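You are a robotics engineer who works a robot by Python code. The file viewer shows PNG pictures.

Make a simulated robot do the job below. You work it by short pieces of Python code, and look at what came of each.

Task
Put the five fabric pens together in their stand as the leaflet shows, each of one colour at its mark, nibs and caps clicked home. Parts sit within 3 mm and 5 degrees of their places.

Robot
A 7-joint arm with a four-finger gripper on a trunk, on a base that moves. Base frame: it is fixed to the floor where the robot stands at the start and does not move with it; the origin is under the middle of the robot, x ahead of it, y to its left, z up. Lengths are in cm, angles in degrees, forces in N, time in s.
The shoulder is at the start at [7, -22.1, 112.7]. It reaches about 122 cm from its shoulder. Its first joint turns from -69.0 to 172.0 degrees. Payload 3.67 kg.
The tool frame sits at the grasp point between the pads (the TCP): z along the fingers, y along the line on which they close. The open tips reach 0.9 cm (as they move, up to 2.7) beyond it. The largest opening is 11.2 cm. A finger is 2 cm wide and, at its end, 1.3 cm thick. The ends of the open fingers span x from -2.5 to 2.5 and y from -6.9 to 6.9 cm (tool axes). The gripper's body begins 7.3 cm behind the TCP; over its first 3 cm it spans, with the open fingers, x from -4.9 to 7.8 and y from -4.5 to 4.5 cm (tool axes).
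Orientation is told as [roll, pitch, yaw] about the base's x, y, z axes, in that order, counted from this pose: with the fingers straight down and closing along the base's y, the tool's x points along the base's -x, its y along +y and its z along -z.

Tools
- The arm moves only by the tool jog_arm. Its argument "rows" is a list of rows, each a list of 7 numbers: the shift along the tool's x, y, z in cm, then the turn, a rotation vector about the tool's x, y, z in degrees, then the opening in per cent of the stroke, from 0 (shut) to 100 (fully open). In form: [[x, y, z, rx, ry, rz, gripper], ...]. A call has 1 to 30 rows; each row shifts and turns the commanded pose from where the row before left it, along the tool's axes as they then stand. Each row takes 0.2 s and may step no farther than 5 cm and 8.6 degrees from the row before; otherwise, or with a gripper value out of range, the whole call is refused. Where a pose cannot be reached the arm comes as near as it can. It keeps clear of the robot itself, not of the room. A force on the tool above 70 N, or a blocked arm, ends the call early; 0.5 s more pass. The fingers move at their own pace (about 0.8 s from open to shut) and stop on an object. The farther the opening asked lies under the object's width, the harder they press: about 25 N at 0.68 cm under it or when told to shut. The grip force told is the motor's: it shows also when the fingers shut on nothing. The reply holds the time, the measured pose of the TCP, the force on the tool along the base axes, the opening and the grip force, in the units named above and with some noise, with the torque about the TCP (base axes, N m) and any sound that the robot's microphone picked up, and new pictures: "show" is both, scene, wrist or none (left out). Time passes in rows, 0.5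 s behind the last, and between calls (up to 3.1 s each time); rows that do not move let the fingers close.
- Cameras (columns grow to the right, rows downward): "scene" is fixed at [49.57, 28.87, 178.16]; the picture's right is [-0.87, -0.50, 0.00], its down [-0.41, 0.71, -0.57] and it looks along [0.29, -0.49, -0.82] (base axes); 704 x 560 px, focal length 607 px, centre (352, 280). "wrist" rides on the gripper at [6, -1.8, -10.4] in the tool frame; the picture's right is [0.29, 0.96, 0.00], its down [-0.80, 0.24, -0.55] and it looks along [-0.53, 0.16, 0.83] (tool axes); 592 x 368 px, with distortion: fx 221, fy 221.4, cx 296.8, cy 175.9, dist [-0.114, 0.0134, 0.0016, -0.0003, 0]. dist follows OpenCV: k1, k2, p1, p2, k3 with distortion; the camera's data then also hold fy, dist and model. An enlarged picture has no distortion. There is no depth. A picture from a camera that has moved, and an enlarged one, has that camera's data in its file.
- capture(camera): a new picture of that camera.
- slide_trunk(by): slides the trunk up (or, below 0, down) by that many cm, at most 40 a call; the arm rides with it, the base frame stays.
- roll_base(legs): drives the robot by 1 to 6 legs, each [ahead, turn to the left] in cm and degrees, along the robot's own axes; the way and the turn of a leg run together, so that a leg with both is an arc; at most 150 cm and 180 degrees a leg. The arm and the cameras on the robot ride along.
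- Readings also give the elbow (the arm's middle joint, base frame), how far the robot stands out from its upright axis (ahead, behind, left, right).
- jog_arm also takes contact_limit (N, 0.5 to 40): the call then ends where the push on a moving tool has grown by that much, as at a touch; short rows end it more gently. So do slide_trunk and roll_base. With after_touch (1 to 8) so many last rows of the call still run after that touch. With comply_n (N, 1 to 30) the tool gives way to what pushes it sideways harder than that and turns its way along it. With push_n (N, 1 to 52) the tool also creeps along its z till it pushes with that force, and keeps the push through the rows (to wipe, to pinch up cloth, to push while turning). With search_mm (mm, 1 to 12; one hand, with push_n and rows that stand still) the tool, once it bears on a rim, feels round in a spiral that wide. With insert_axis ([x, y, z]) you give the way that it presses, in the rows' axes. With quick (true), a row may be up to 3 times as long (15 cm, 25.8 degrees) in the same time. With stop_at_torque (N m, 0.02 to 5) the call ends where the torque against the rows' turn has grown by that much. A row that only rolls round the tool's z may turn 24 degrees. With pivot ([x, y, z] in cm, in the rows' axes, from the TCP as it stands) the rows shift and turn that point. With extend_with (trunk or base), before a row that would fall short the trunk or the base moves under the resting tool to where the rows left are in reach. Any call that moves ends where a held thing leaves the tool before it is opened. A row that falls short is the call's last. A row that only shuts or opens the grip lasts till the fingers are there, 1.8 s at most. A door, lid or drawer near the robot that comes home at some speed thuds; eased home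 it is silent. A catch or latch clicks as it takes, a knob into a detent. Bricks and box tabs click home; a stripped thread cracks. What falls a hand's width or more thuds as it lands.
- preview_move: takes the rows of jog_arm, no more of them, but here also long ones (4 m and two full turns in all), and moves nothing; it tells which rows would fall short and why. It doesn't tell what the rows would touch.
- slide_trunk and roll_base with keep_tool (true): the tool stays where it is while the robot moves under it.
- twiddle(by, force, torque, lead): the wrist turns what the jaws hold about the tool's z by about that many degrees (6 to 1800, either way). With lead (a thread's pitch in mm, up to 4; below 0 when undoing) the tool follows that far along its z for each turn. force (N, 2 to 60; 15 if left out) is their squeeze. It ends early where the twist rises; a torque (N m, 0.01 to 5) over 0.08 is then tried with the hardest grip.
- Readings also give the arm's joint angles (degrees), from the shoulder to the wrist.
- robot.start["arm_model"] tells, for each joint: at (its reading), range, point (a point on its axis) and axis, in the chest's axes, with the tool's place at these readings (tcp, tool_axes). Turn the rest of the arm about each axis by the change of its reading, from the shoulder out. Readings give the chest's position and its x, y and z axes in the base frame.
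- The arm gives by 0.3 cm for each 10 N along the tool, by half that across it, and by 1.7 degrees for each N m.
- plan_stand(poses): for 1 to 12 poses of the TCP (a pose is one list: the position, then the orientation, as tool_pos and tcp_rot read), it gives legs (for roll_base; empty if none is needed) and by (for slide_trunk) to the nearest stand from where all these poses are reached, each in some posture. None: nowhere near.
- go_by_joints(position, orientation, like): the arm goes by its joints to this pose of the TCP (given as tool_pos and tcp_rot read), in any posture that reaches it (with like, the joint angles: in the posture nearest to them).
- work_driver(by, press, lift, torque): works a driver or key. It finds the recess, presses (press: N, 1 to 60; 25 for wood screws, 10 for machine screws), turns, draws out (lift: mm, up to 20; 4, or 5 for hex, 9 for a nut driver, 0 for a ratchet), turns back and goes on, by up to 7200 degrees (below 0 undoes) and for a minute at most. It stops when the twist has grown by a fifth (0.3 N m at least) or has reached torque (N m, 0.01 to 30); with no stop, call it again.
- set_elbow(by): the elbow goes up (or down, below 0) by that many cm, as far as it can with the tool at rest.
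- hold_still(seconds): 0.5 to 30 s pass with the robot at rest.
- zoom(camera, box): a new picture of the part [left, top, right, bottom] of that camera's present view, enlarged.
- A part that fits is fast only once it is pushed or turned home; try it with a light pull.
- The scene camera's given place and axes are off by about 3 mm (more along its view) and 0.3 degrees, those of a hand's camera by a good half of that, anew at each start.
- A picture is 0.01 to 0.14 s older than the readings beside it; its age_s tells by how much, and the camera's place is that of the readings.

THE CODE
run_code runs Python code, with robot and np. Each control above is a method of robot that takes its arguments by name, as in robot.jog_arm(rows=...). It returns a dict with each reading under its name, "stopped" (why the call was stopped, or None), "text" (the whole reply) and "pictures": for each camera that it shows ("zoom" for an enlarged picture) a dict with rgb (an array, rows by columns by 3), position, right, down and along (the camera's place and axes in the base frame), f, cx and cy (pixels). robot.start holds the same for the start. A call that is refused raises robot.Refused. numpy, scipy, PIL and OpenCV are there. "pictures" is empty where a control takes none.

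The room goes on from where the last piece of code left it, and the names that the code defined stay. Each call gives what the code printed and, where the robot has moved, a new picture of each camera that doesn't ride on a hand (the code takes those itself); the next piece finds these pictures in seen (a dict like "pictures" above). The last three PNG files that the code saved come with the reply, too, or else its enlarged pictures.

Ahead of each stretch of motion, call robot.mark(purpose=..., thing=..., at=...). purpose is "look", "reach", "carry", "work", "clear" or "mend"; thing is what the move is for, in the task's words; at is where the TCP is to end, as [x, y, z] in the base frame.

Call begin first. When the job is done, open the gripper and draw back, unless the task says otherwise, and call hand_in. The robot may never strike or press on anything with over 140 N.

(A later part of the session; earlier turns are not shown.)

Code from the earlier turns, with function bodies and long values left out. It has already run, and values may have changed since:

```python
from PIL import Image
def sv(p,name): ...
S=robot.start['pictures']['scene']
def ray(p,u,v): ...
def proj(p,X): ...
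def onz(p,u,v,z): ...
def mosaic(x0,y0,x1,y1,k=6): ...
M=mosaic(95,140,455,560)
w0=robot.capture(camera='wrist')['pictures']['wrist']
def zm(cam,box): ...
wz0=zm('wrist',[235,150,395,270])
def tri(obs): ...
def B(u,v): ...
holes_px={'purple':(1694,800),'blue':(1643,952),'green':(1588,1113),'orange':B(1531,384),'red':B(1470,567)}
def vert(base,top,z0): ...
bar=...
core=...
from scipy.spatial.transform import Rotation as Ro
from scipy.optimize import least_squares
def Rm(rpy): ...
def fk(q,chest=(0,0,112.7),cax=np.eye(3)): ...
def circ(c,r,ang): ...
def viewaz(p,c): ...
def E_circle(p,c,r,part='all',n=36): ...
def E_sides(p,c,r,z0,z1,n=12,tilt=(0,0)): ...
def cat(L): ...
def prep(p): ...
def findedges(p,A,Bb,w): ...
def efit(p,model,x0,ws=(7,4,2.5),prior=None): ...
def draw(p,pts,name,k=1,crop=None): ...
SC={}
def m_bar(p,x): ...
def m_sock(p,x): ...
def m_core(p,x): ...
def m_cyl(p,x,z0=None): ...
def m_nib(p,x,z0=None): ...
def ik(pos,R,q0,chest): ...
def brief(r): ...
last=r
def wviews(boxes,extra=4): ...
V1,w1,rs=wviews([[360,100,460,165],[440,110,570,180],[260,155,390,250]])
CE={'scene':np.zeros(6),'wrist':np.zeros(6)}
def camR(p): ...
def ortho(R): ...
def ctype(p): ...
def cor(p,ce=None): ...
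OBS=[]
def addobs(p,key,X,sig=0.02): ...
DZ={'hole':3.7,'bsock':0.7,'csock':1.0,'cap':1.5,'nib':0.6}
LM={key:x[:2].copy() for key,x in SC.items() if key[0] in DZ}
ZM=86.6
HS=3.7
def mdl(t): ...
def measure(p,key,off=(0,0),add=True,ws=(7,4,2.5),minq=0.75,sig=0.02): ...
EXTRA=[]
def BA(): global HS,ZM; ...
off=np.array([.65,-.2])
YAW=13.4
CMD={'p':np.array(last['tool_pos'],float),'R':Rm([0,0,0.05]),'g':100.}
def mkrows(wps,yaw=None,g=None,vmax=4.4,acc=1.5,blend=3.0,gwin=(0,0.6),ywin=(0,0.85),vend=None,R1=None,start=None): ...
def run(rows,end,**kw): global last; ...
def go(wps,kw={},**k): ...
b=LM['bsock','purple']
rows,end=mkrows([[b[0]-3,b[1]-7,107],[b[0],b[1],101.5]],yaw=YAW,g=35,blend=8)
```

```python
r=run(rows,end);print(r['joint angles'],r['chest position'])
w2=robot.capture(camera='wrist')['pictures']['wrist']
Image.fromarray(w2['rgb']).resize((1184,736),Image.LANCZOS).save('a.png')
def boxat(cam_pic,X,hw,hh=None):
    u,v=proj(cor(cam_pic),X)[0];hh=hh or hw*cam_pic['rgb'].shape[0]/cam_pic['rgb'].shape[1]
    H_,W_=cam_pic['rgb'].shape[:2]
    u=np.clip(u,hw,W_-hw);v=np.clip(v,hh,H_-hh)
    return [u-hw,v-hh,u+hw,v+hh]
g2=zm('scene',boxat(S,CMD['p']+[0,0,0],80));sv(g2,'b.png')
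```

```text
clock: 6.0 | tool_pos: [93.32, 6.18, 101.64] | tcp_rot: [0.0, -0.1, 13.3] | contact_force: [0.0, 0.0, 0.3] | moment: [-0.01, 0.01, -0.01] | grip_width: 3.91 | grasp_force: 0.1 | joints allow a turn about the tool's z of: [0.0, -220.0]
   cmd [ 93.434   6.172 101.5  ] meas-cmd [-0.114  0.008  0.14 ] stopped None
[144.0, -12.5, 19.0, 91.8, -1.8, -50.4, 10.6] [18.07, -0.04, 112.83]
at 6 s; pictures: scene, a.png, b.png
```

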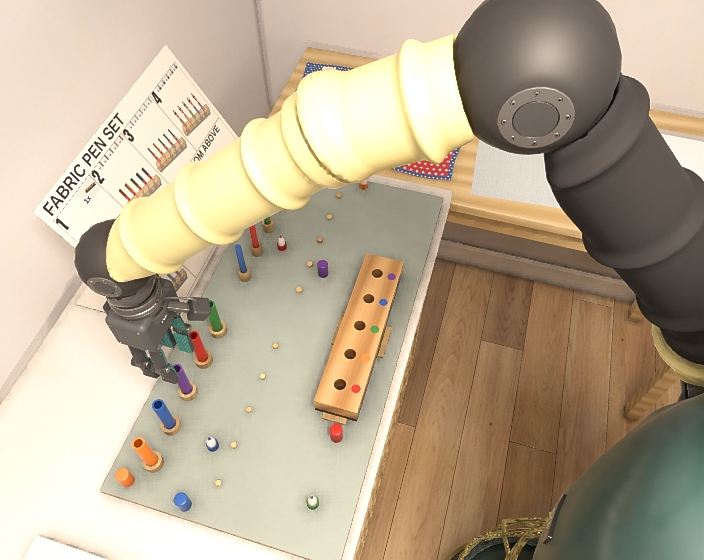

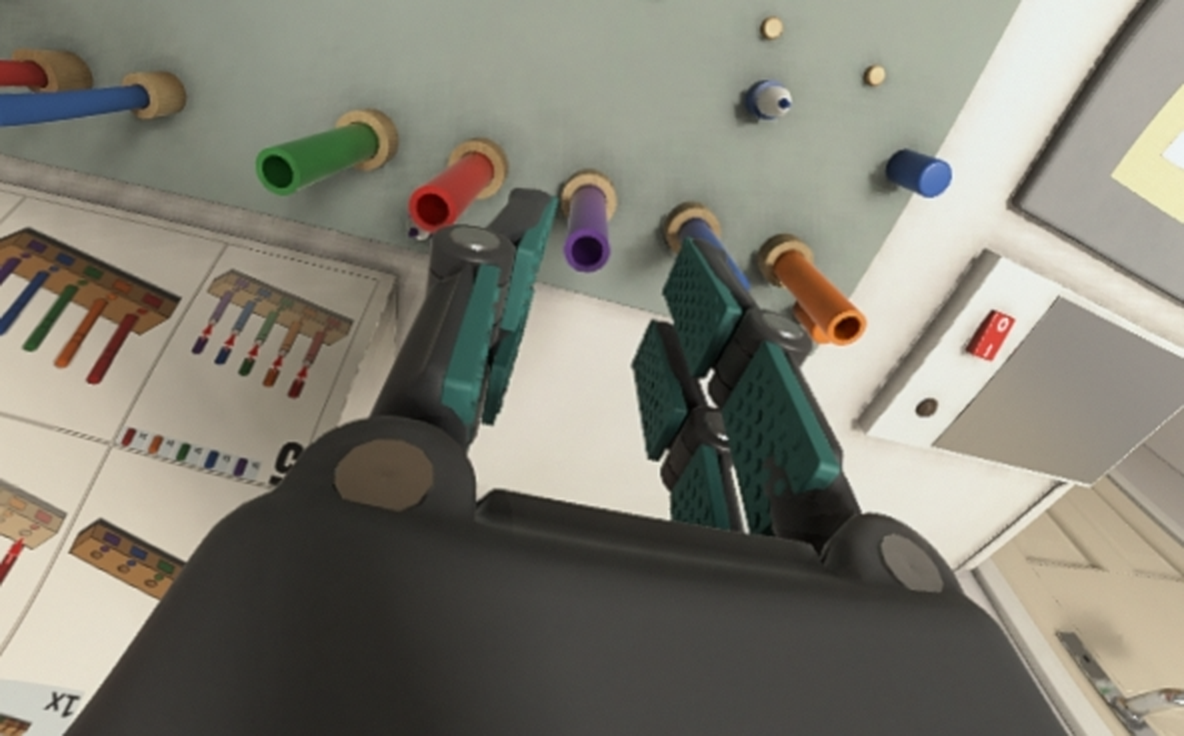

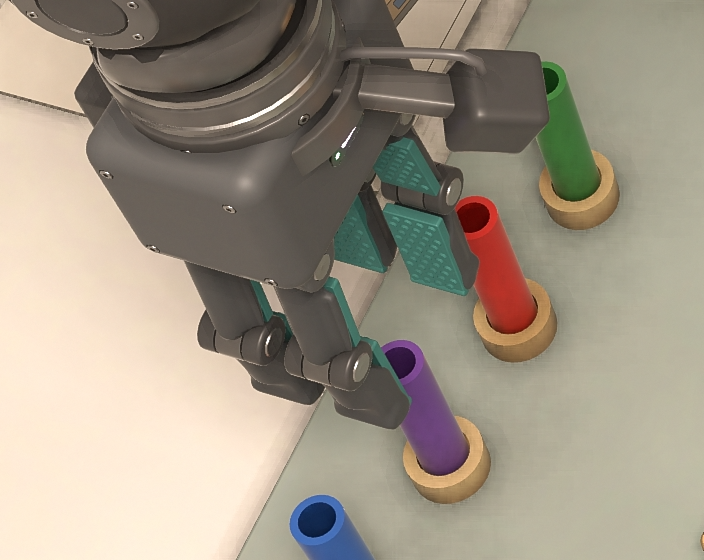

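```python
V2=[zm('wrist',b) for b in ([120,40,270,130],[240,70,400,170],[340,10,500,130],[0,10,130,90])]
pts=[[],[],[],[]]
for i,keys in enumerate([[('bsock','green'),('bsock','red')],[('bsock','purple'),('bsock','blue')],[('bsock','orange'),('nib','blue'),('cap','blue')],[('csock','blue')]]):
    for key in keys: pts[i].append(measure(V2[i],key,ws=(10,6,4,2.5),minq=.6)[1])
fw=zm('wrist',[230,85,400,235]);fs=zm('scene',[125,310,205,390])
print(fw['rgb'].shape,fs['rgb'].shape)
draw(V2[1],np.vstack(pts[1]),'a.png',k=2)
draw(fw,[],'b.png',k=2);draw(fs,[],'c.png',k=2)
```

```text
('bsock', 'green') [96.361 -5.578] d [ 0.082 -0.071] 0.1 0.94 
('bsock', 'red') [94.933  0.265] d [ 0.077 -0.071] 0.08 0.9 
('bsock', 'purple') [93.507  6.107] d [ 0.073 -0.065] 0.13 0.88 
('bsock', 'blue') [92.081 11.955] d [ 0.073 -0.055] 0.12 0.9 
('bsock', 'orange') [90.644 17.779] d [ 0.06  -0.073] 0.11 0.64 
('nib', 'blue') [84.599 11.166] d [ 0.059 -0.074] 0.13 0.79 
('cap', 'blue') [82.72  20.222] d [ 0.054 -0.068] 0.22 1.0 
('csock', 'blue') [ 99.209 -17.257] d [ 0.088 -0.084] 0.1 1.0 
(373, 592, 3) (560, 704, 3)
at 6 s; pictures: a.png, b.png, c.png
```

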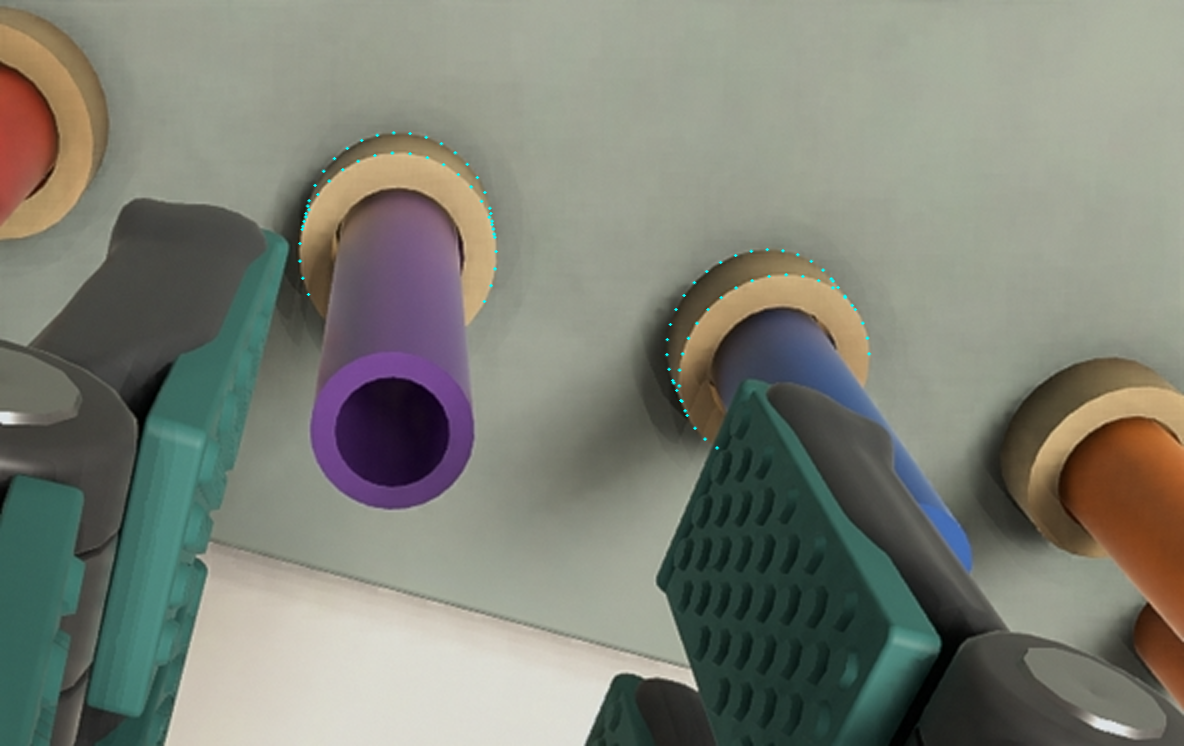

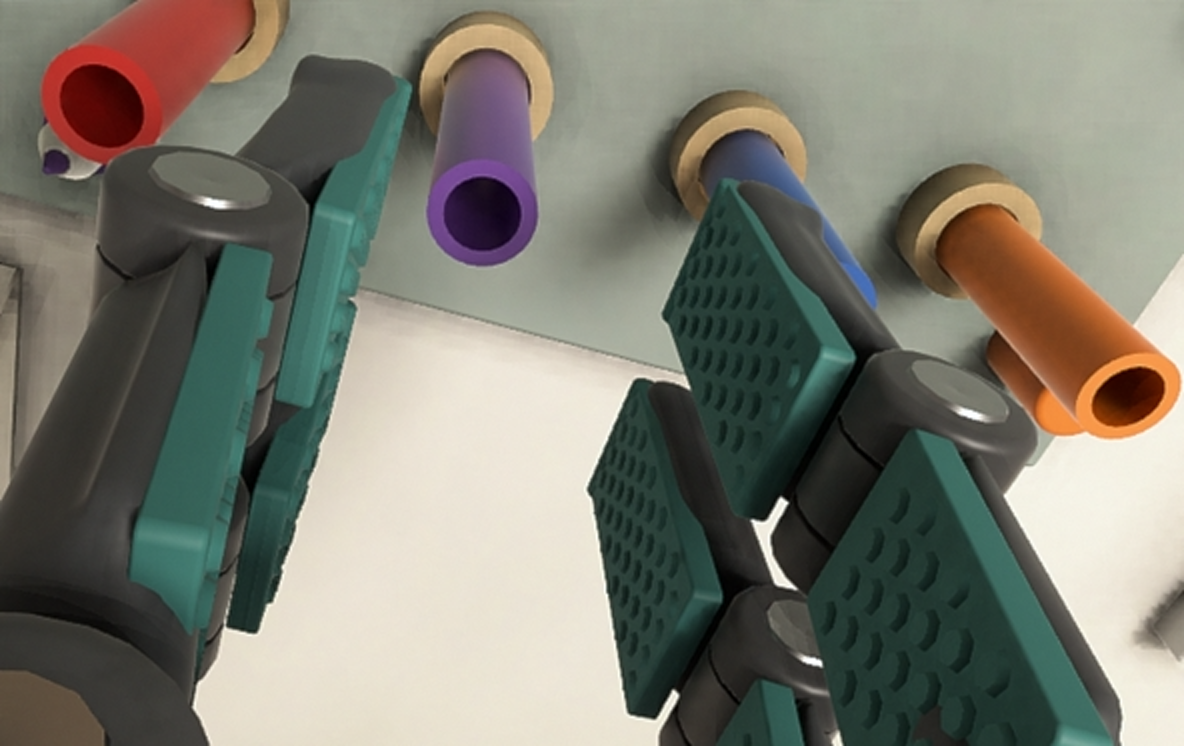

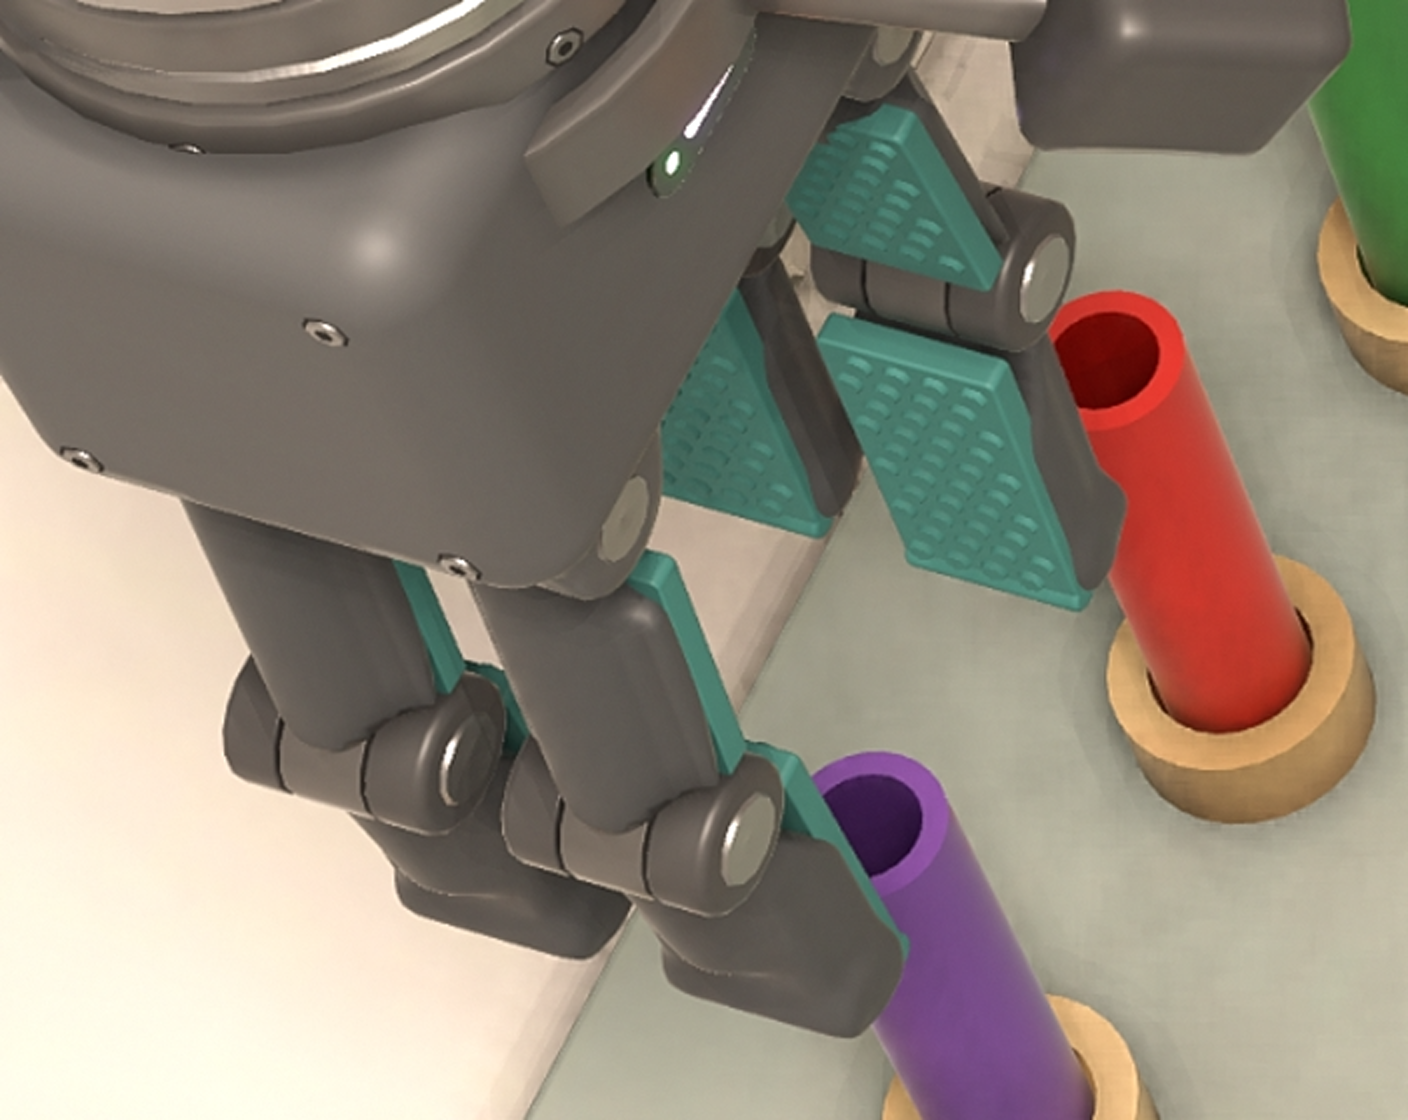

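```python
DZ['btop']=8.57;DZ['ctop']=9.02
for k in bar:
    x=SC['barrel',k];addobs(M,('btop',k),x[:3],0.02);LM['btop',k]=LM['bsock',k].copy()
_mdl0=mdl
def mdl(t):
    if t=='btop': return lambda p,x:cat([E_circle(p,[x[0],x[1],ZM+DZ['btop']],.625),E_circle(p,[x[0],x[1],ZM+DZ['btop']],.9,'far')])
    return _mdl0(t)
for i,k in[(0,'green'),(0,'red'),(1,'purple'),(2,'orange')]: measure(fw if k=='orange' else V2[i],('btop',k),ws=(14,8,4,2.5),minq=.6)
VE={}
def BA():
    global ZM,HS
    keys=sorted({o[3] for o in OBS});ix={k:i for i,k in enumerate(keys)}
    views=sorted({tuple(o[1]) for o in OBS if o[0]=='wrist'});vi={v:i for i,v in enumerate(views)}
    nk=len(keys)
    x0=np.r_[CE['scene'],CE['wrist'],ZM,HS,np.concatenate([LM[k] for k in keys]),np.zeros(6*len(views))]
    T=np.array([o[0]=='wrist' for o in OBS]);Pp=np.array([o[1] for o in OBS]);RR=np.array([o[2] for o in OBS]);I=np.array([ix[o[3]] for o in OBS]);Dd=np.array([o[4] for o in OBS]);Sg=np.array([o[5] for o in OBS])
    VI=np.array([vi.get(tuple(o[1]),0) for o in OBS])
    dz=np.array([DZ[k[0]] for k in keys]);ish=np.array([k[0]=='hole' for k in keys])
    def f(x):
        X=np.c_[x[14:14+2*nk].reshape(-1,2),x[12]+np.where(ish,x[13],dz)]
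        ve=x[14+2*nk:].reshape(-1,6)
        e=np.where(T[:,None],x[6:12]+ve[VI],x[:6])
        c=np.einsum('nji,nj->ni',RR,X[I]-Pp)-e[:,:3]
        c=Ro.from_rotvec(-e[:,3:],degrees=True).apply(c);c/=np.linalg.norm(c,axis=1)[:,None]
        return np.r_[((c-Dd)/Sg[:,None]).ravel(),x[:3]/[.3,.3,.5],x[3:6]/.3,x[6:9]/.17,x[9:12]/.17,(ve/[.06,.06,.06,.06,.06,.06]).ravel()]
    r=least_squares(f,x0,loss='soft_l1',f_scale=2,x_scale=0.1);x=r.x
    C=np.linalg.inv(r.jac.T@r.jac);sd=np.sqrt(np.diag(C))
    CE['scene']=x[:6];CE['wrist']=x[6:12];ZM=x[12];HS=x[13]
    for k in keys: LM[k]=x[14+2*ix[k]:16+2*ix[k]]
    for v in views: VE[v]=x[14+2*nk:].reshape(-1,6)[vi[v]]
    res=np.linalg.norm(r.fun[:3*len(OBS)].reshape(-1,3),axis=1)
    print('scene',x[:6],'\nwrist',x[6:12],'sd',sd[6:12],'\nZM',ZM,sd[12],'HS',HS,'res rms',np.sqrt((res**2).mean()),'max',res.max(),OBS[res.argmax()][3],'xy sd',sd[14:14+2*nk].mean())
    print('view errs',x[14+2*nk:].reshape(-1,6))
def cor(p):
    raw=p.get('_raw',p);e=CE[ctype(p)]+VE.get(tuple(raw['position']),0)
    R=ortho(camR(raw));q=dict(p);q['_raw']=raw
    q['position']=np.array(raw['position'])+R@e[:3]
    R2=R@Ro.from_rotvec(e[3:],degrees=True).as_matrix();q['right'],q['down'],q['along']=R2.T
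    return q
BA()
for k in bar: print(k,LM['bsock',k],LM['btop',k],LM['hole',k])
Rt=CMD['R'];Pt=np.array(last['tool_pos'])
a,b_=cor(fw),cor(fs)
h=lambda u,v:((u+.5)/2-.5,(v+.5)/2-.5)
for n,(pw,ps) in {'L tip outer':((409,82),(1086,606)),'L top outer':((352,222),(997,385)),'L top inner':((304,405),(820,342)),'L hinge':((210,180),(1045,280)),'R hinge':((960,391),(749,844)),'R tip':((726,180),(908,943)),'R top':((824,347),(787,754))}.items():
    X,e=tri([(a,*h(*pw)),(b_,*h(*ps))]);print(n,Rt.T@(X-Pt),e)
print('cam in tool',Rt.T@(a['position']-Pt))
# right pad corners on plane y=+1.95
for n,pw in {'tip x+':(724,182),'tip x+ inner':(663,317),'top outer':(824,349),'top inner':(738,513),'far tip inner':(636,381),'far tip outer':(587,488),'far top in':(695,587),'far top out':(628,712)}.items():
    o,d=ray(a,*h(*pw));o=Rt.T@(o-Pt);d=Rt.T@d;print(n,o+d*(1.955-o[1])/d[1])
```

```text
('btop', 'green') [96.333 -5.55 ] d [ 0.055 -0.043] 0.26 1.0 
('btop', 'red') [94.91   0.274] d [ 0.054 -0.062] 0.23 0.93 
('btop', 'purple') [93.488  6.098] d [ 0.053 -0.074] 0.25 1.0 
('btop', 'orange') [90.639 17.744] d [ 0.055 -0.109] 0.31 0.93 
scene [-0.138 -0.299  0.067  0.207 -0.014 -0.116] 
wrist [ 0.033 -0.048  0.019 -0.068 -0.03  -0.123] sd [0.158 0.157 0.159 0.077 0.069 0.078] 
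ZM 87.02148684872945 0.17504164521352178 HS 3.639993204422505 res rms 0.29234789172234854 max 0.9097928820291351 ('btop', 'orange') xy sd 0.17224691687818172
view errs [[ 0.01  -0.005 -0.     0.009  0.006  0.001]
 [-0.02  -0.015 -0.009 -0.004 -0.01  -0.025]
 [ 0.014  0.014  0.012 -0.013  0.001  0.01 ]]
green [96.381 -5.566] [96.353 -5.546] [ 74.797 -16.965]
red [94.964  0.281] [94.944  0.29 ] [72.151 -6.067]
purple [93.549  6.126] [93.529  6.124] [ 77.441 -27.863]
blue [92.131 11.972] [92.115 11.971] [ 76.117 -22.409]
orange [90.71  17.816] [90.698 17.806] [ 73.475 -11.521]
L tip outer [ 2.45  -1.734  2.553] [0.04, 0.04]
L top outer [ 2.433 -1.882 -1.899] [0.05, 0.05]
L top inner [ 0.435 -1.919 -1.705] [0.03, 0.03]
L hinge [ 2.525 -3.006 -2.167] [0.02, 0.02]
R hinge [ 2.527  3.581 -2.174] [0.03, 0.03]
R tip [2.408 2.325 2.562] [0.02, 0.02]
R top [ 2.34   2.447 -1.783] [0.05, 0.05]
cam in tool [  5.817  -1.662 -10.205]
tip x+ [2.675 1.955 1.403]
tip x+ inner [0.86  1.955 1.513]
top outer [ 2.784  1.955 -2.785]
top inner [ 1.107  1.955 -2.807]
far tip inner [-0.073  1.955  1.496]
far tip outer [-1.921  1.955  1.63 ]
far top in [ 0.16   1.955 -2.743]
far top out [-1.595  1.955 -2.729]
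at 6 s; pictures: none, as the robot has not moved
```

```python
for n,pw in {'tip x+':(724,182),'tip x+ inner':(663,317),'top outer':(824,349),'top inner':(738,513),'far tip inner':(636,381),'far tip outer':(587,488),'far top in':(695,587),'far top out':(628,712)}.items():
    o,d=ray(a,*h(*pw));o=Rt.T@(o-Pt);d=Rt.T@d;print(n,o+d*(2.30-o[1])/d[1])
for n,ps in {'L tip outer':(1086,608),'L tip inner':(909,562),'L far tip inner':(824,536),'Ltop out':(997,387),'Ltop in':(818,342)}.items():
    o,d=ray(b_,*h(*ps));o=Rt.T@(o-Pt);d=Rt.T@d;print(n,o+d*(-1.74-o[1])/d[1])
for n,ps in {'screw a':(325,332),'screw b':(81,460),'screw c':(456,567)}.items():
    o,d=ray(b_,*h(*ps));o=Rt.T@(o-Pt);d=Rt.T@d;print(n,o+d*(4.5+.29-o[1])/d[1])
print(Rt.T@(np.r_[LM['btop','purple'],ZM+8.57]-Pt))
```

```text
tip x+ [2.376 2.3   2.51 ]
tip x+ inner [0.387 2.3   2.631]
top outer [ 2.494  2.3   -2.078]
top inner [ 0.657  2.3   -2.102]
far tip inner [-0.635  2.3    2.613]
far tip outer [-2.659  2.3    2.759]
far top in [-0.379  2.3   -2.031]
far top out [-2.303  2.3   -2.016]
L tip outer [ 2.483 -1.74   2.592]
L tip inner [ 0.419 -1.74   2.688]
L far tip inner [-0.553 -1.74   2.635]
Ltop out [ 2.623 -1.74  -2.158]
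Ltop in [ 0.618 -1.74  -2.051]
screw a [  2.431   4.79  -14.02 ]
screw b [-1.336  4.79  -9.841]
screw c [ 2.381  4.79  -9.831]
[-0.19  -0.103  6.049]
at 6 s; pictures: none, as the robot has not moved
```

```python
Pg=Pt+Rt@np.array([-0.08,0.29,0])
GC=camR(a).T@(Pg-a['position']);RCT=Rt.T@camR(a)
def tcpvis(p):
    p=cor(p) if 'pnp' not in p else p
    return p['position']+camR(p)@GC, camR(p)@RCT.T
OFF=Pg-CMD['p'];print('OFF',OFF)
def still(gs): return [[0,0,0,0,0,0,float(g)] for g in gs]
t=np.r_[(LM['btop','purple']+LM['bsock','purple'])/2,95.0]-OFF
rows,end=mkrows([[t[0],t[1],t[2]+3.5],t],g=27,vmax=2,acc=1.0)
rows+=still([16,8,8]);end['g']=8
r=run(rows,end)
def wz(name=None,box=(230,85,400,235),k=2):
    p=zm('wrist',box)
    if name: draw(p,[],name,k=k)
    return p
def sz(X,hw=45,name=None,k=1):
    p=zm('scene',boxat(S,X,hw))
    if name: draw(p,[],name,k=k)
    return p
fw3=wz('a.png');fs3=sz(CMD['p']+[0,0,-2],55,'b.png',k=2)
```

```text
OFF [-0.104  0.308  0.14 ]
clock: 8.6 | tool_pos: [93.78, 5.93, 94.95] | tcp_rot: [-0.3, 0.3, 13.3] | contact_force: [0.2, -0.3, -0.2] | mean force: [-0.12, -0.25, 0.31] | moment: [0.02, 0.02, -0.01] | grip_width: 1.38 | grasp_force: 15.5 | joints allow a turn about the tool's z of: [10.0, -220.0]
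   cmd [93.643  5.817 94.86 ] meas-cmd [0.137 0.113 0.09 ] stopped None
at 9 s; pictures: scene, a.png, b.png
```

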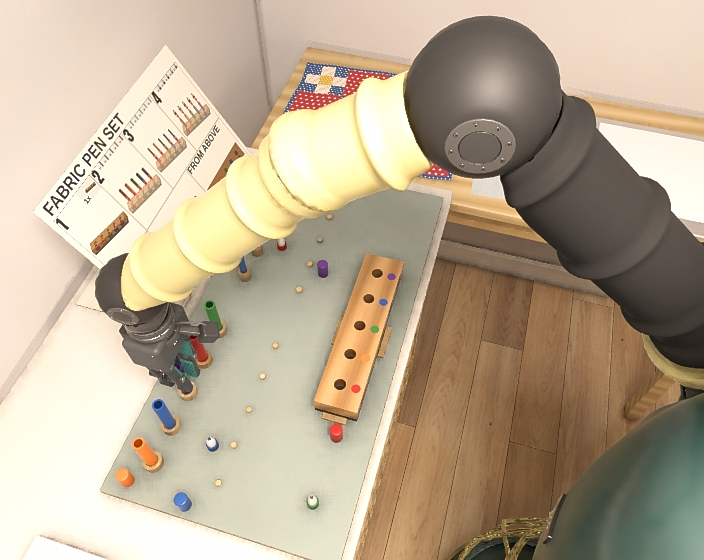

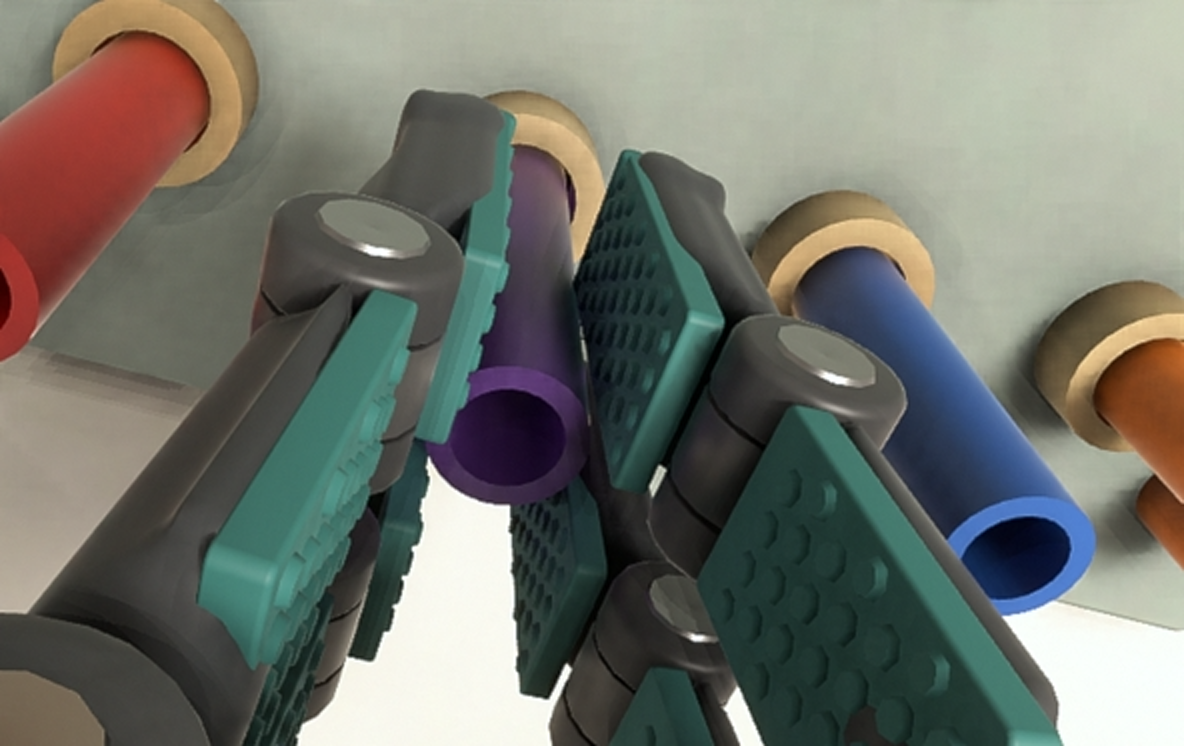

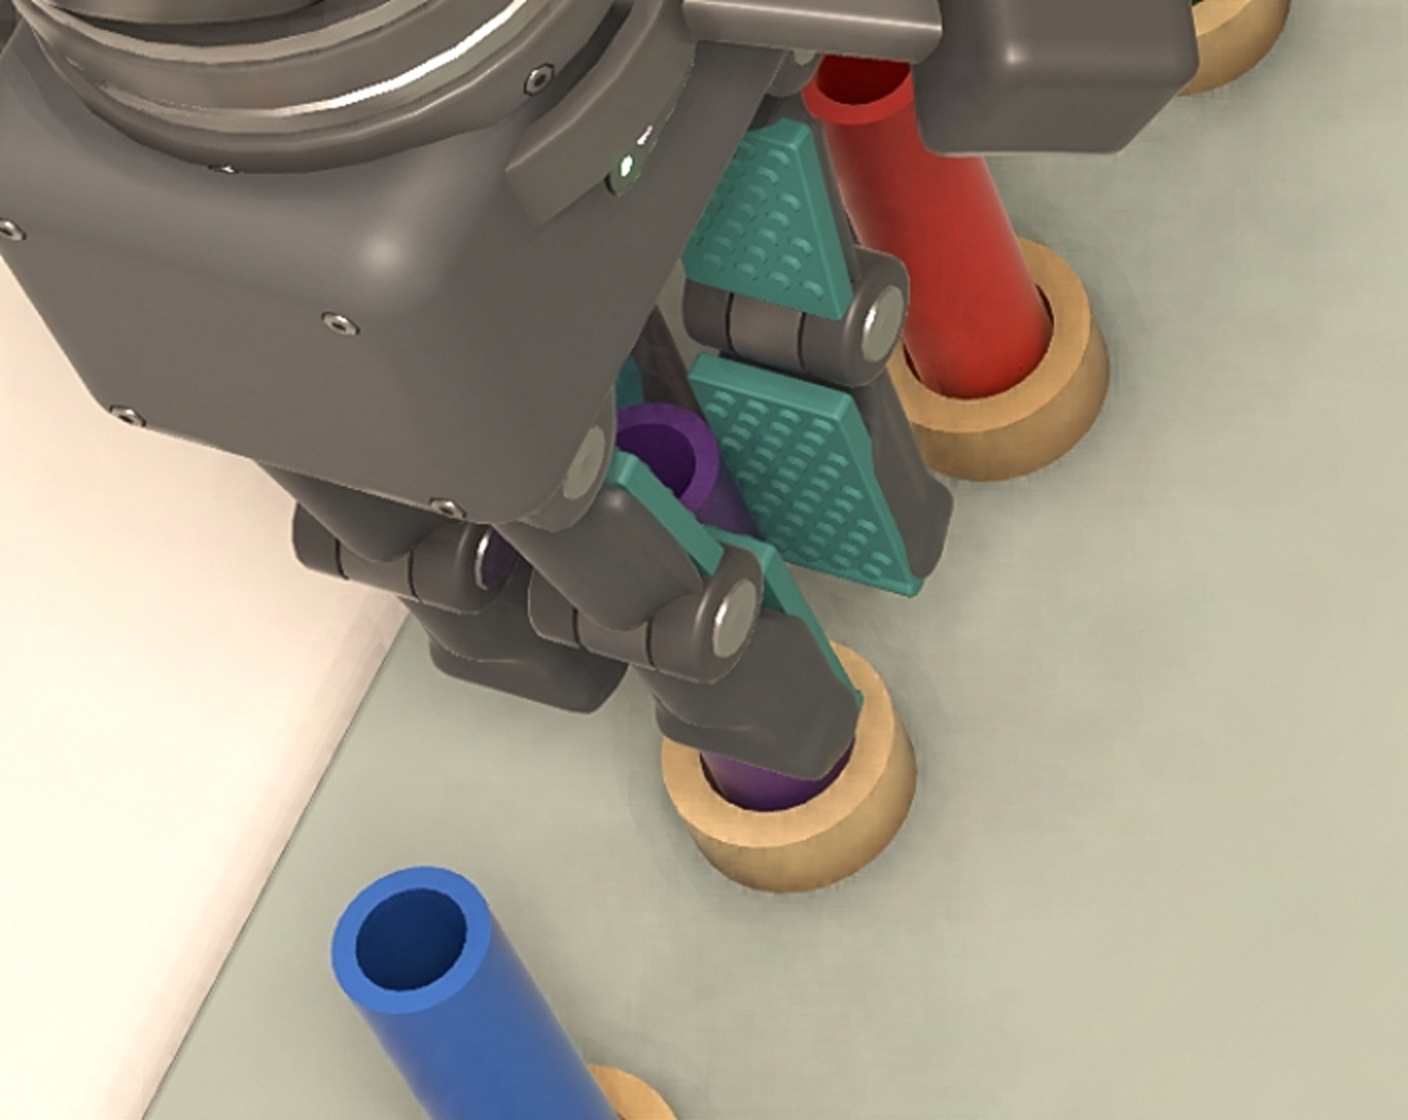

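```python
def withpose(p,e):
    q=dict(p);R=camR(p);q['position']=p['position']+R@e[:3];q['right'],q['down'],q['along']=(R@Ro.from_rotvec(e[3:],degrees=True).as_matrix()).T;q['pnp']=1;return q
def pnp(items,ws=(10,6,3,2),sp=0.1,sr=0.12,verbose=True):
    # items: list of (pic, [model fns or LM keys])
    its=[]
    for p,ks in items:
        prep(p);its.append((cor(p),[(lambda q,k=k:mdl(k[0])(q,LM[k])) if isinstance(k,tuple) else k for k in ks]))
    e=np.zeros(6)
    def pts(e): return [cat([m(withpose(p,e)) for m in ms]) for p,ms in its]
    for w in ws:
        E=[findedges(p,*ab,w) for (p,ms),ab in zip(its,pts(e))]
        def f(y): return np.concatenate([((ab[0]-Q)*n).sum(1)[ok] for ab,(Q,n,ok) in zip(pts(y),E)]+[y[:3]/sp*.6,y[3:]/sr*.6])
        r=least_squares(f,e,loss='cauchy',f_scale=0.7,x_scale=0.05);e=r.x
    res=np.abs(r.fun[:-6]);N=sum(len(x[2]) for x in E)
    out=[withpose(p,e) for p,ms in its];P,R=tcpvis(out[0])
    if verbose: print('pnp e',e,'med',np.median(res).round(2),'inl',(res<1).sum(),'/',N,'| tcp',P,'off',P-CMD['p'],'rot err',Ro.from_matrix(R@CMD['R'].T).as_rotvec(degrees=True))
    return out,P,R,[ab[0] for ab in pts(e)]
o,P,R,pp=pnp([(fw3,[('bsock','red'),('bsock','blue'),('bsock','purple'),('bsock','orange'),('btop','blue')]),(zm('wrist',[90,20,250,130]),[('bsock','green'),('btop','green'),('bsock','red')])])
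x,*q=efit(o[0],lambda p,x:cat([E_circle(p,x,.625),E_circle(p,x,.9)]),np.r_[LM['btop','purple'],ZM+8.57],ws=(14,8,4,2));print(x,q,'in tool',R.T@(x-P))
BOT=ZM+8.57-8.57
robot.mark(purpose='carry',thing='purple barrel',at=[*LM['hole','purple'].round(1),95.9])
h_=LM['hole','purple'];zh=95.0+HS+0.8
t=np.r_[h_,zh]-OFF;p0=CMD['p']
rows,end=mkrows([p0+[0,0,6.0],[t[0],t[1],t[2]+1.7],t],blend=[3.2,1.5]);print(len(rows))
r=run(rows,end)
fw4=wz('a.png');fs4=sz(np.r_[h_,ZM+7],55,'b.png',k=2)
w4=robot.capture(camera='wrist')['pictures']['wrist'];draw(w4,[],'c.png',k=2)
```

```text
pnp e [ 0.099  0.14   0.041 -0.033  0.002  0.061] med 0.25 inl 298 / 408 | tcp [93.641  6.07  94.991] off [-0.002  0.254  0.131] rot err [-0.476  0.068  0.003]
[93.702  6.041 95.522] [0.15, 0.89] in tool [-0.051 -0.047 -0.531]
13
clock: 11.9 | tool_pos: [77.65, -28.23, 99.17] | tcp_rot: [0.0, 0.1, 13.3] | contact_force: [0.2, 0.5, -0.4] | moment: [-0.01, 0.05, -0.01] | grip_width: 1.38 | grasp_force: 15.6 | joints allow a turn about the tool's z of: [110.0, -210.0]
   cmd [ 77.545 -28.171  99.3  ] meas-cmd [ 0.105 -0.059 -0.13 ] stopped None
at 12 s; pictures: scene, a.png, b.png, c.png
```

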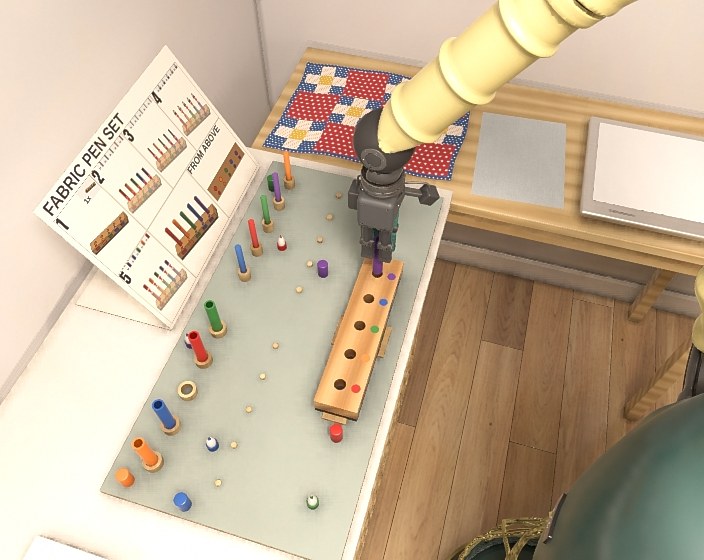

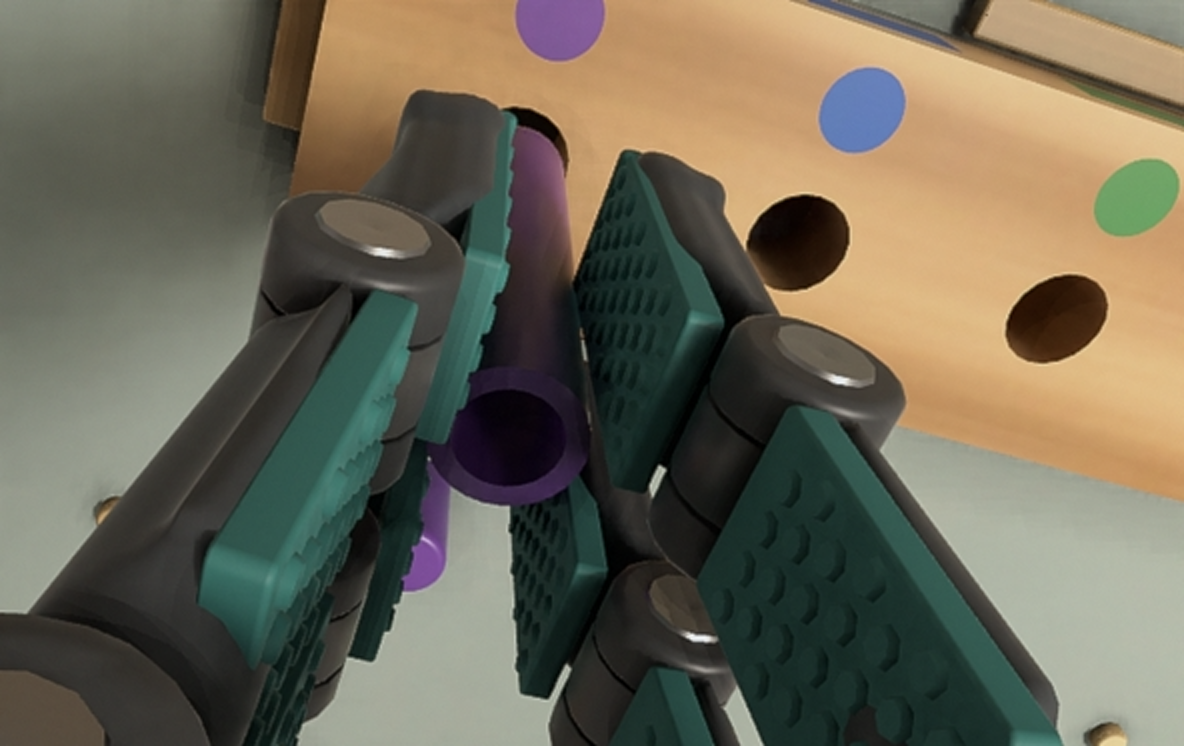

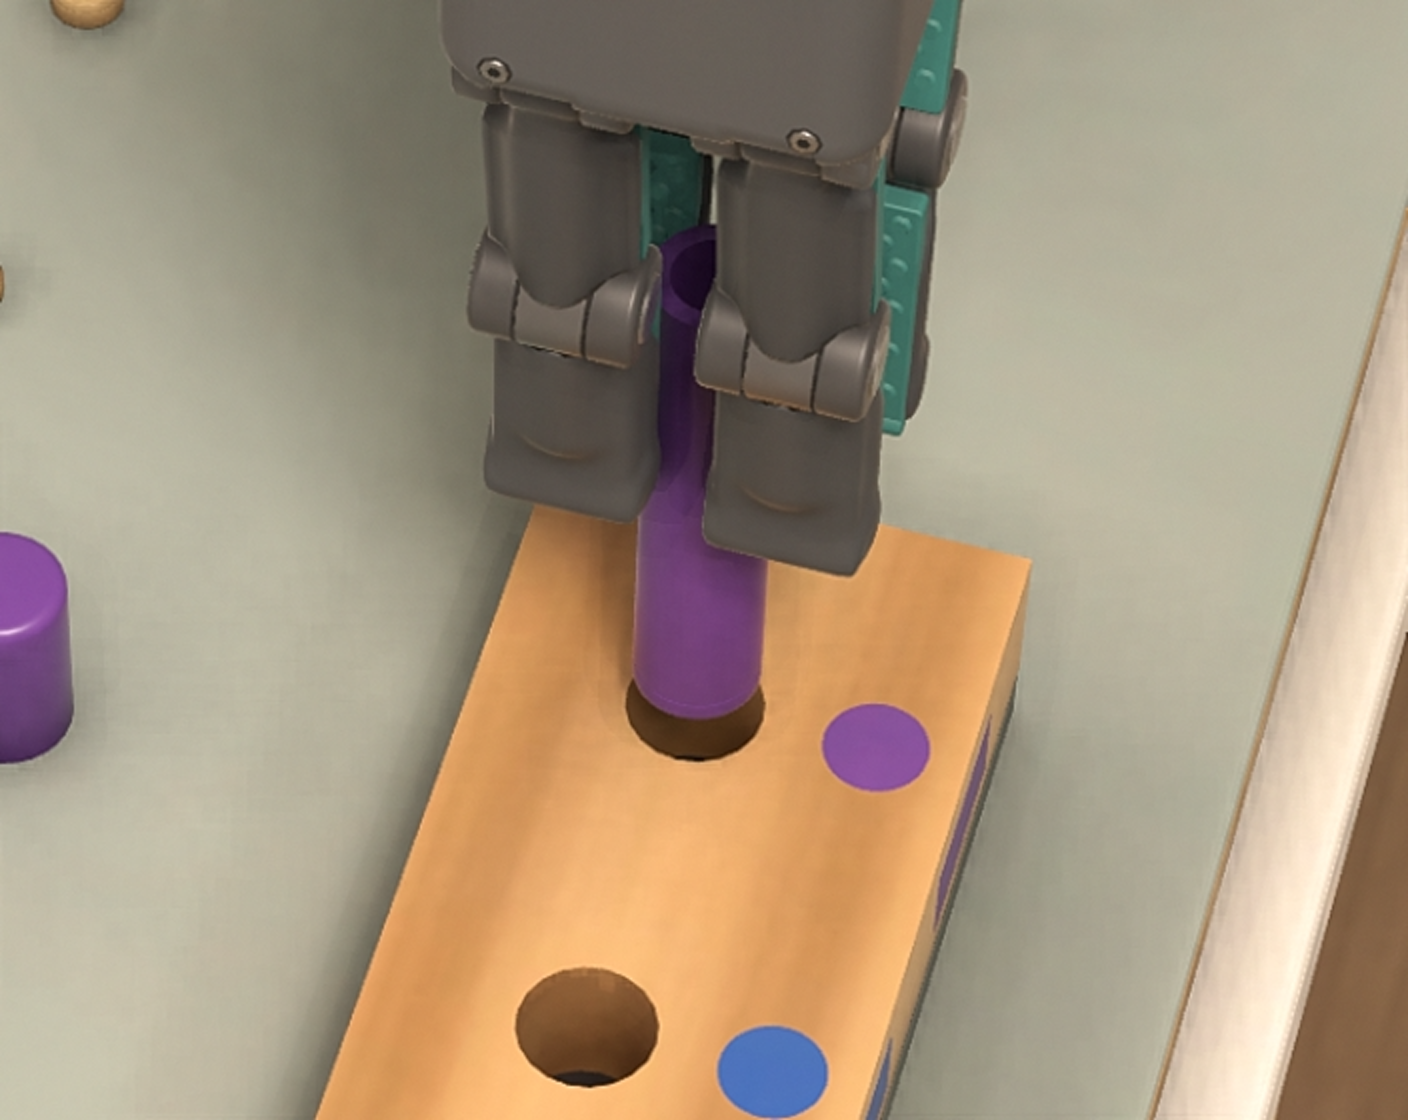

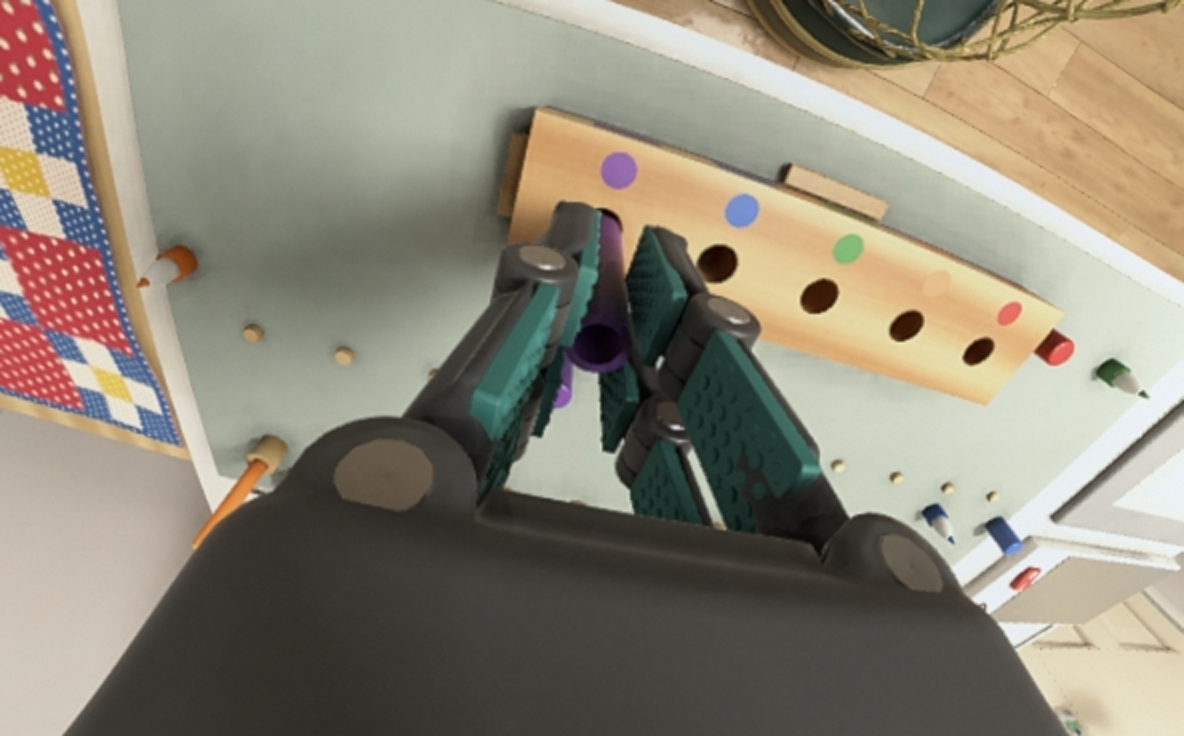

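```python
def mfit(items,x0,ws=(8,4,2.5),prior=None):
    x=np.array(x0,float);x0=x.copy()
    for w in ws:
        E=[findedges(p,*m(p,x),w) for p,m in items]
        def f(y): return np.concatenate([((m(p,y)[0]-Q)*n).sum(1)[ok] for (p,m),(Q,n,ok) in zip(items,E)]+([(y-x0)/np.array(prior)*.6] if prior is not None else []))
        r=least_squares(f,x,loss='cauchy',f_scale=0.7,x_scale=0.05);x=r.x
    qs=[]
    for (p,m),(Q,n,ok) in zip(items,E):
        e=np.abs(((m(p,x)[0]-Q)*n).sum(1));qs.append(round(float(((e<1)&ok).mean()),2))
    return x,qs
Mc=cor(M)
_mdl1=mdl
def mdl(t):
    if t=='dot': return lambda p,x:E_circle(p,[x[0],x[1],ZM+HS+0.01],RD)
    if t=='peg': return lambda p,x:cat([E_circle(p,[x[0],x[1],ZM],.5,'near',24),E_circle(p,[x[0],x[1],ZM+.45],.48,'far',24)])
    return _mdl1(t)
ex=np.array([np.cos(np.radians(YAW)),np.sin(np.radians(YAW))]);ey=np.array([-ex[1],ex[0]])
for k in bar:
    x,*q=efit(Mc,lambda p,x:E_circle(p,[x[0],x[1],ZM+HS+.01],x[2]),np.r_[LM['hole',k]-2.6*ex,.75]);print(k,x,q);LM['dot',k]=x[:2];RD=x[2]
def E_arc(p,c,r,a0,a1,n=14):
    c=np.array(c,float);az,D=viewaz(p,c);a=az+np.radians(np.linspace(a0,a1,n));return proj(p,circ(c,r,a)),proj(p,circ(c,r,a+.01))
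def E_side1(p,c,r,z0,z1,s,n=10):
    A,Bb=E_sides(p,c,r,z0,z1,n);i=slice(0,n) if s<0 else slice(n,2*n);return A[i],Bb[i]
ks=list(holes_px)
wfar=zm('wrist',[380,100,540,200])
o,P,R,pp=pnp([(fw4,[('hole','blue'),('hole','green'),('dot','purple'),('dot','blue'),('dot','green')]),(wfar,[('hole','orange'),('hole','red'),('dot','red')]),(zm('wrist',[50,100,150,170]),[('nib','orange')])])
ms=lambda p,x:cat([E_circle(p,x,.89,'near'),E_sides(p,x,.89,x[2]+.1,x[2]+2.5,8)])
mw=lambda p,x:cat([E_arc(p,x,.89,5,80),E_side1(p,x,.89,x[2]+.1,x[2]+2.5,1)])
s4=cor(fs4)
x,q=mfit([(s4,ms),(o[0],mw)],np.r_[h_,ZM+HS+.7],ws=(10,6,3,2));print(x,q,'rel hole',x[:2]-h_,x[2]-ZM-HS,'in tool',R.T@(x-P))
print(efit(s4,mdl('hole'),LM['hole','blue'])[0]-LM['hole','blue'])
draw(s4,ms(s4,x)[0],'a.png',k=2,crop=(250,250,500,420));draw(o[0],np.vstack([pp[0],mw(o[0],x)[0]]),'b.png',k=2)
```

```text
green [ 72.268 -17.589   0.743] [0.05, 1.0]
red [69.62  -6.682  0.745] [0.03, 1.0]
purple [ 74.911 -28.482   0.747] [0.04, 1.0]
blue [ 73.586 -23.03    0.743] [0.03, 1.0]
orange [ 70.948 -12.138   0.753] [0.06, 1.0]
pnp e [-0.078 -0.029  0.066 -0.093  0.01  -0.006] med 0.23 inl 315 / 340 | tcp [ 77.544 -27.976  99.294] off [-0.     0.195 -0.006] rot err [0.02  0.089 0.027]
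[ 77.396 -27.723  91.76 ] [0.97, 0.25] rel hole [-0.045  0.139] 1.0980755343056687 in tool [0.075 0.275 7.534]
[ 0.005 -0.01 ]
at 12 s; pictures: a.png, b.png
```

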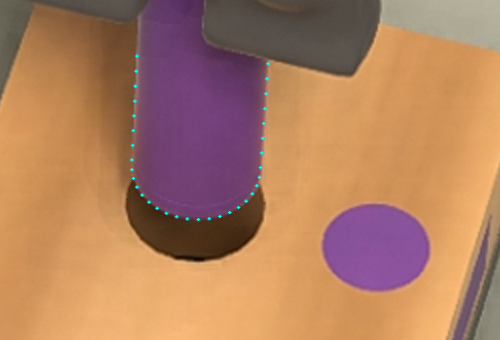

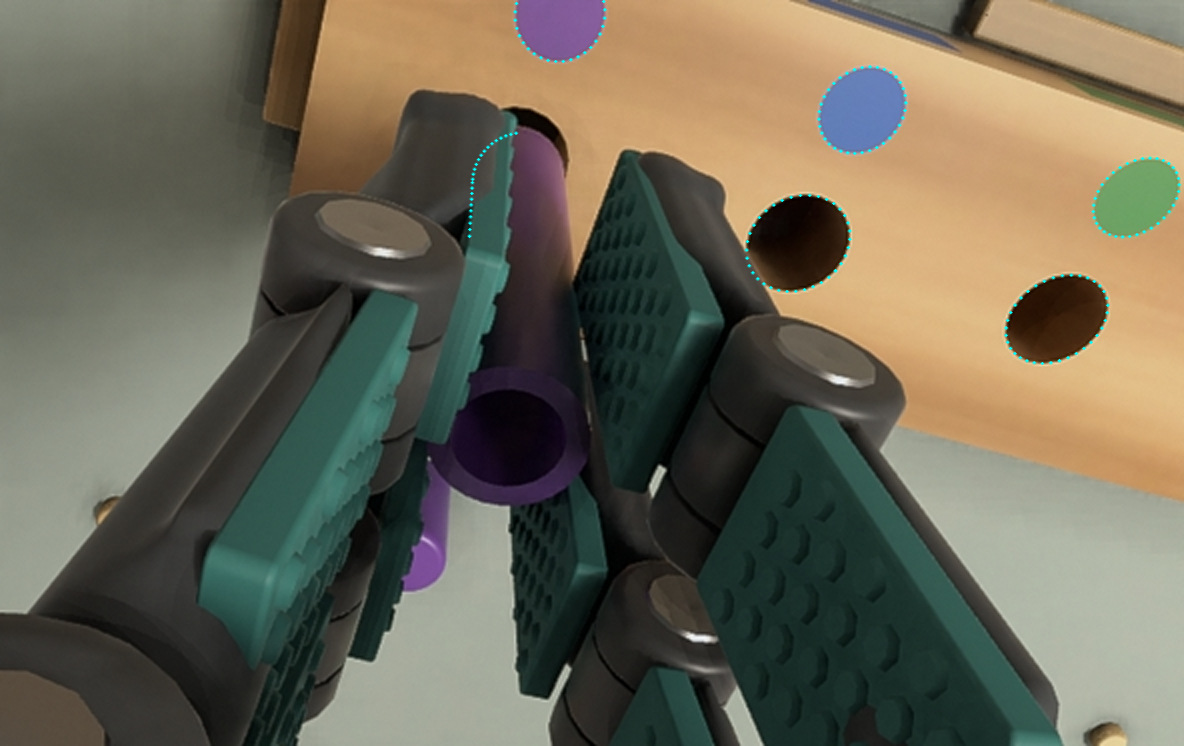

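```python
mw=lambda p,x:cat([E_arc(p,x,.89,-80,-5),E_side1(p,x,.89,x[2]+.1,x[2]+2.5,-1)])
x,q=mfit([(s4,ms),(o[0],mw)],np.r_[h_+[.1,-.1],ZM+HS+.7],ws=(8,5,3,2));print(x,q,'rel hole',x[:2]-h_,x[2]-ZM-HS,'in tool',R.T@(x-P))
xt,*q=efit(o[0],lambda p,x:cat([E_circle(p,x,.625),E_circle(p,x,.9)]),P+R@[0,0,-.55],ws=(14,8,4,2));print(xt,q,'in tool',R.T@(xt-P),xt-x)
draw(o[0],np.vstack([pp[0],mw(o[0],x)[0]]),'b.png',k=3,crop=(200,20,360,200))
```

```text
[ 77.483 -27.919  91.45 ] [0.94, 0.88] rel hole [ 0.043 -0.056] 0.7888374174931458 in tool [0.035 0.064 7.843]
[ 77.605 -28.005  99.828] [0.15, 0.83] in tool [-0.051 -0.042 -0.535] [ 0.122 -0.086  8.378]
at 12 s; pictures: b.png
```

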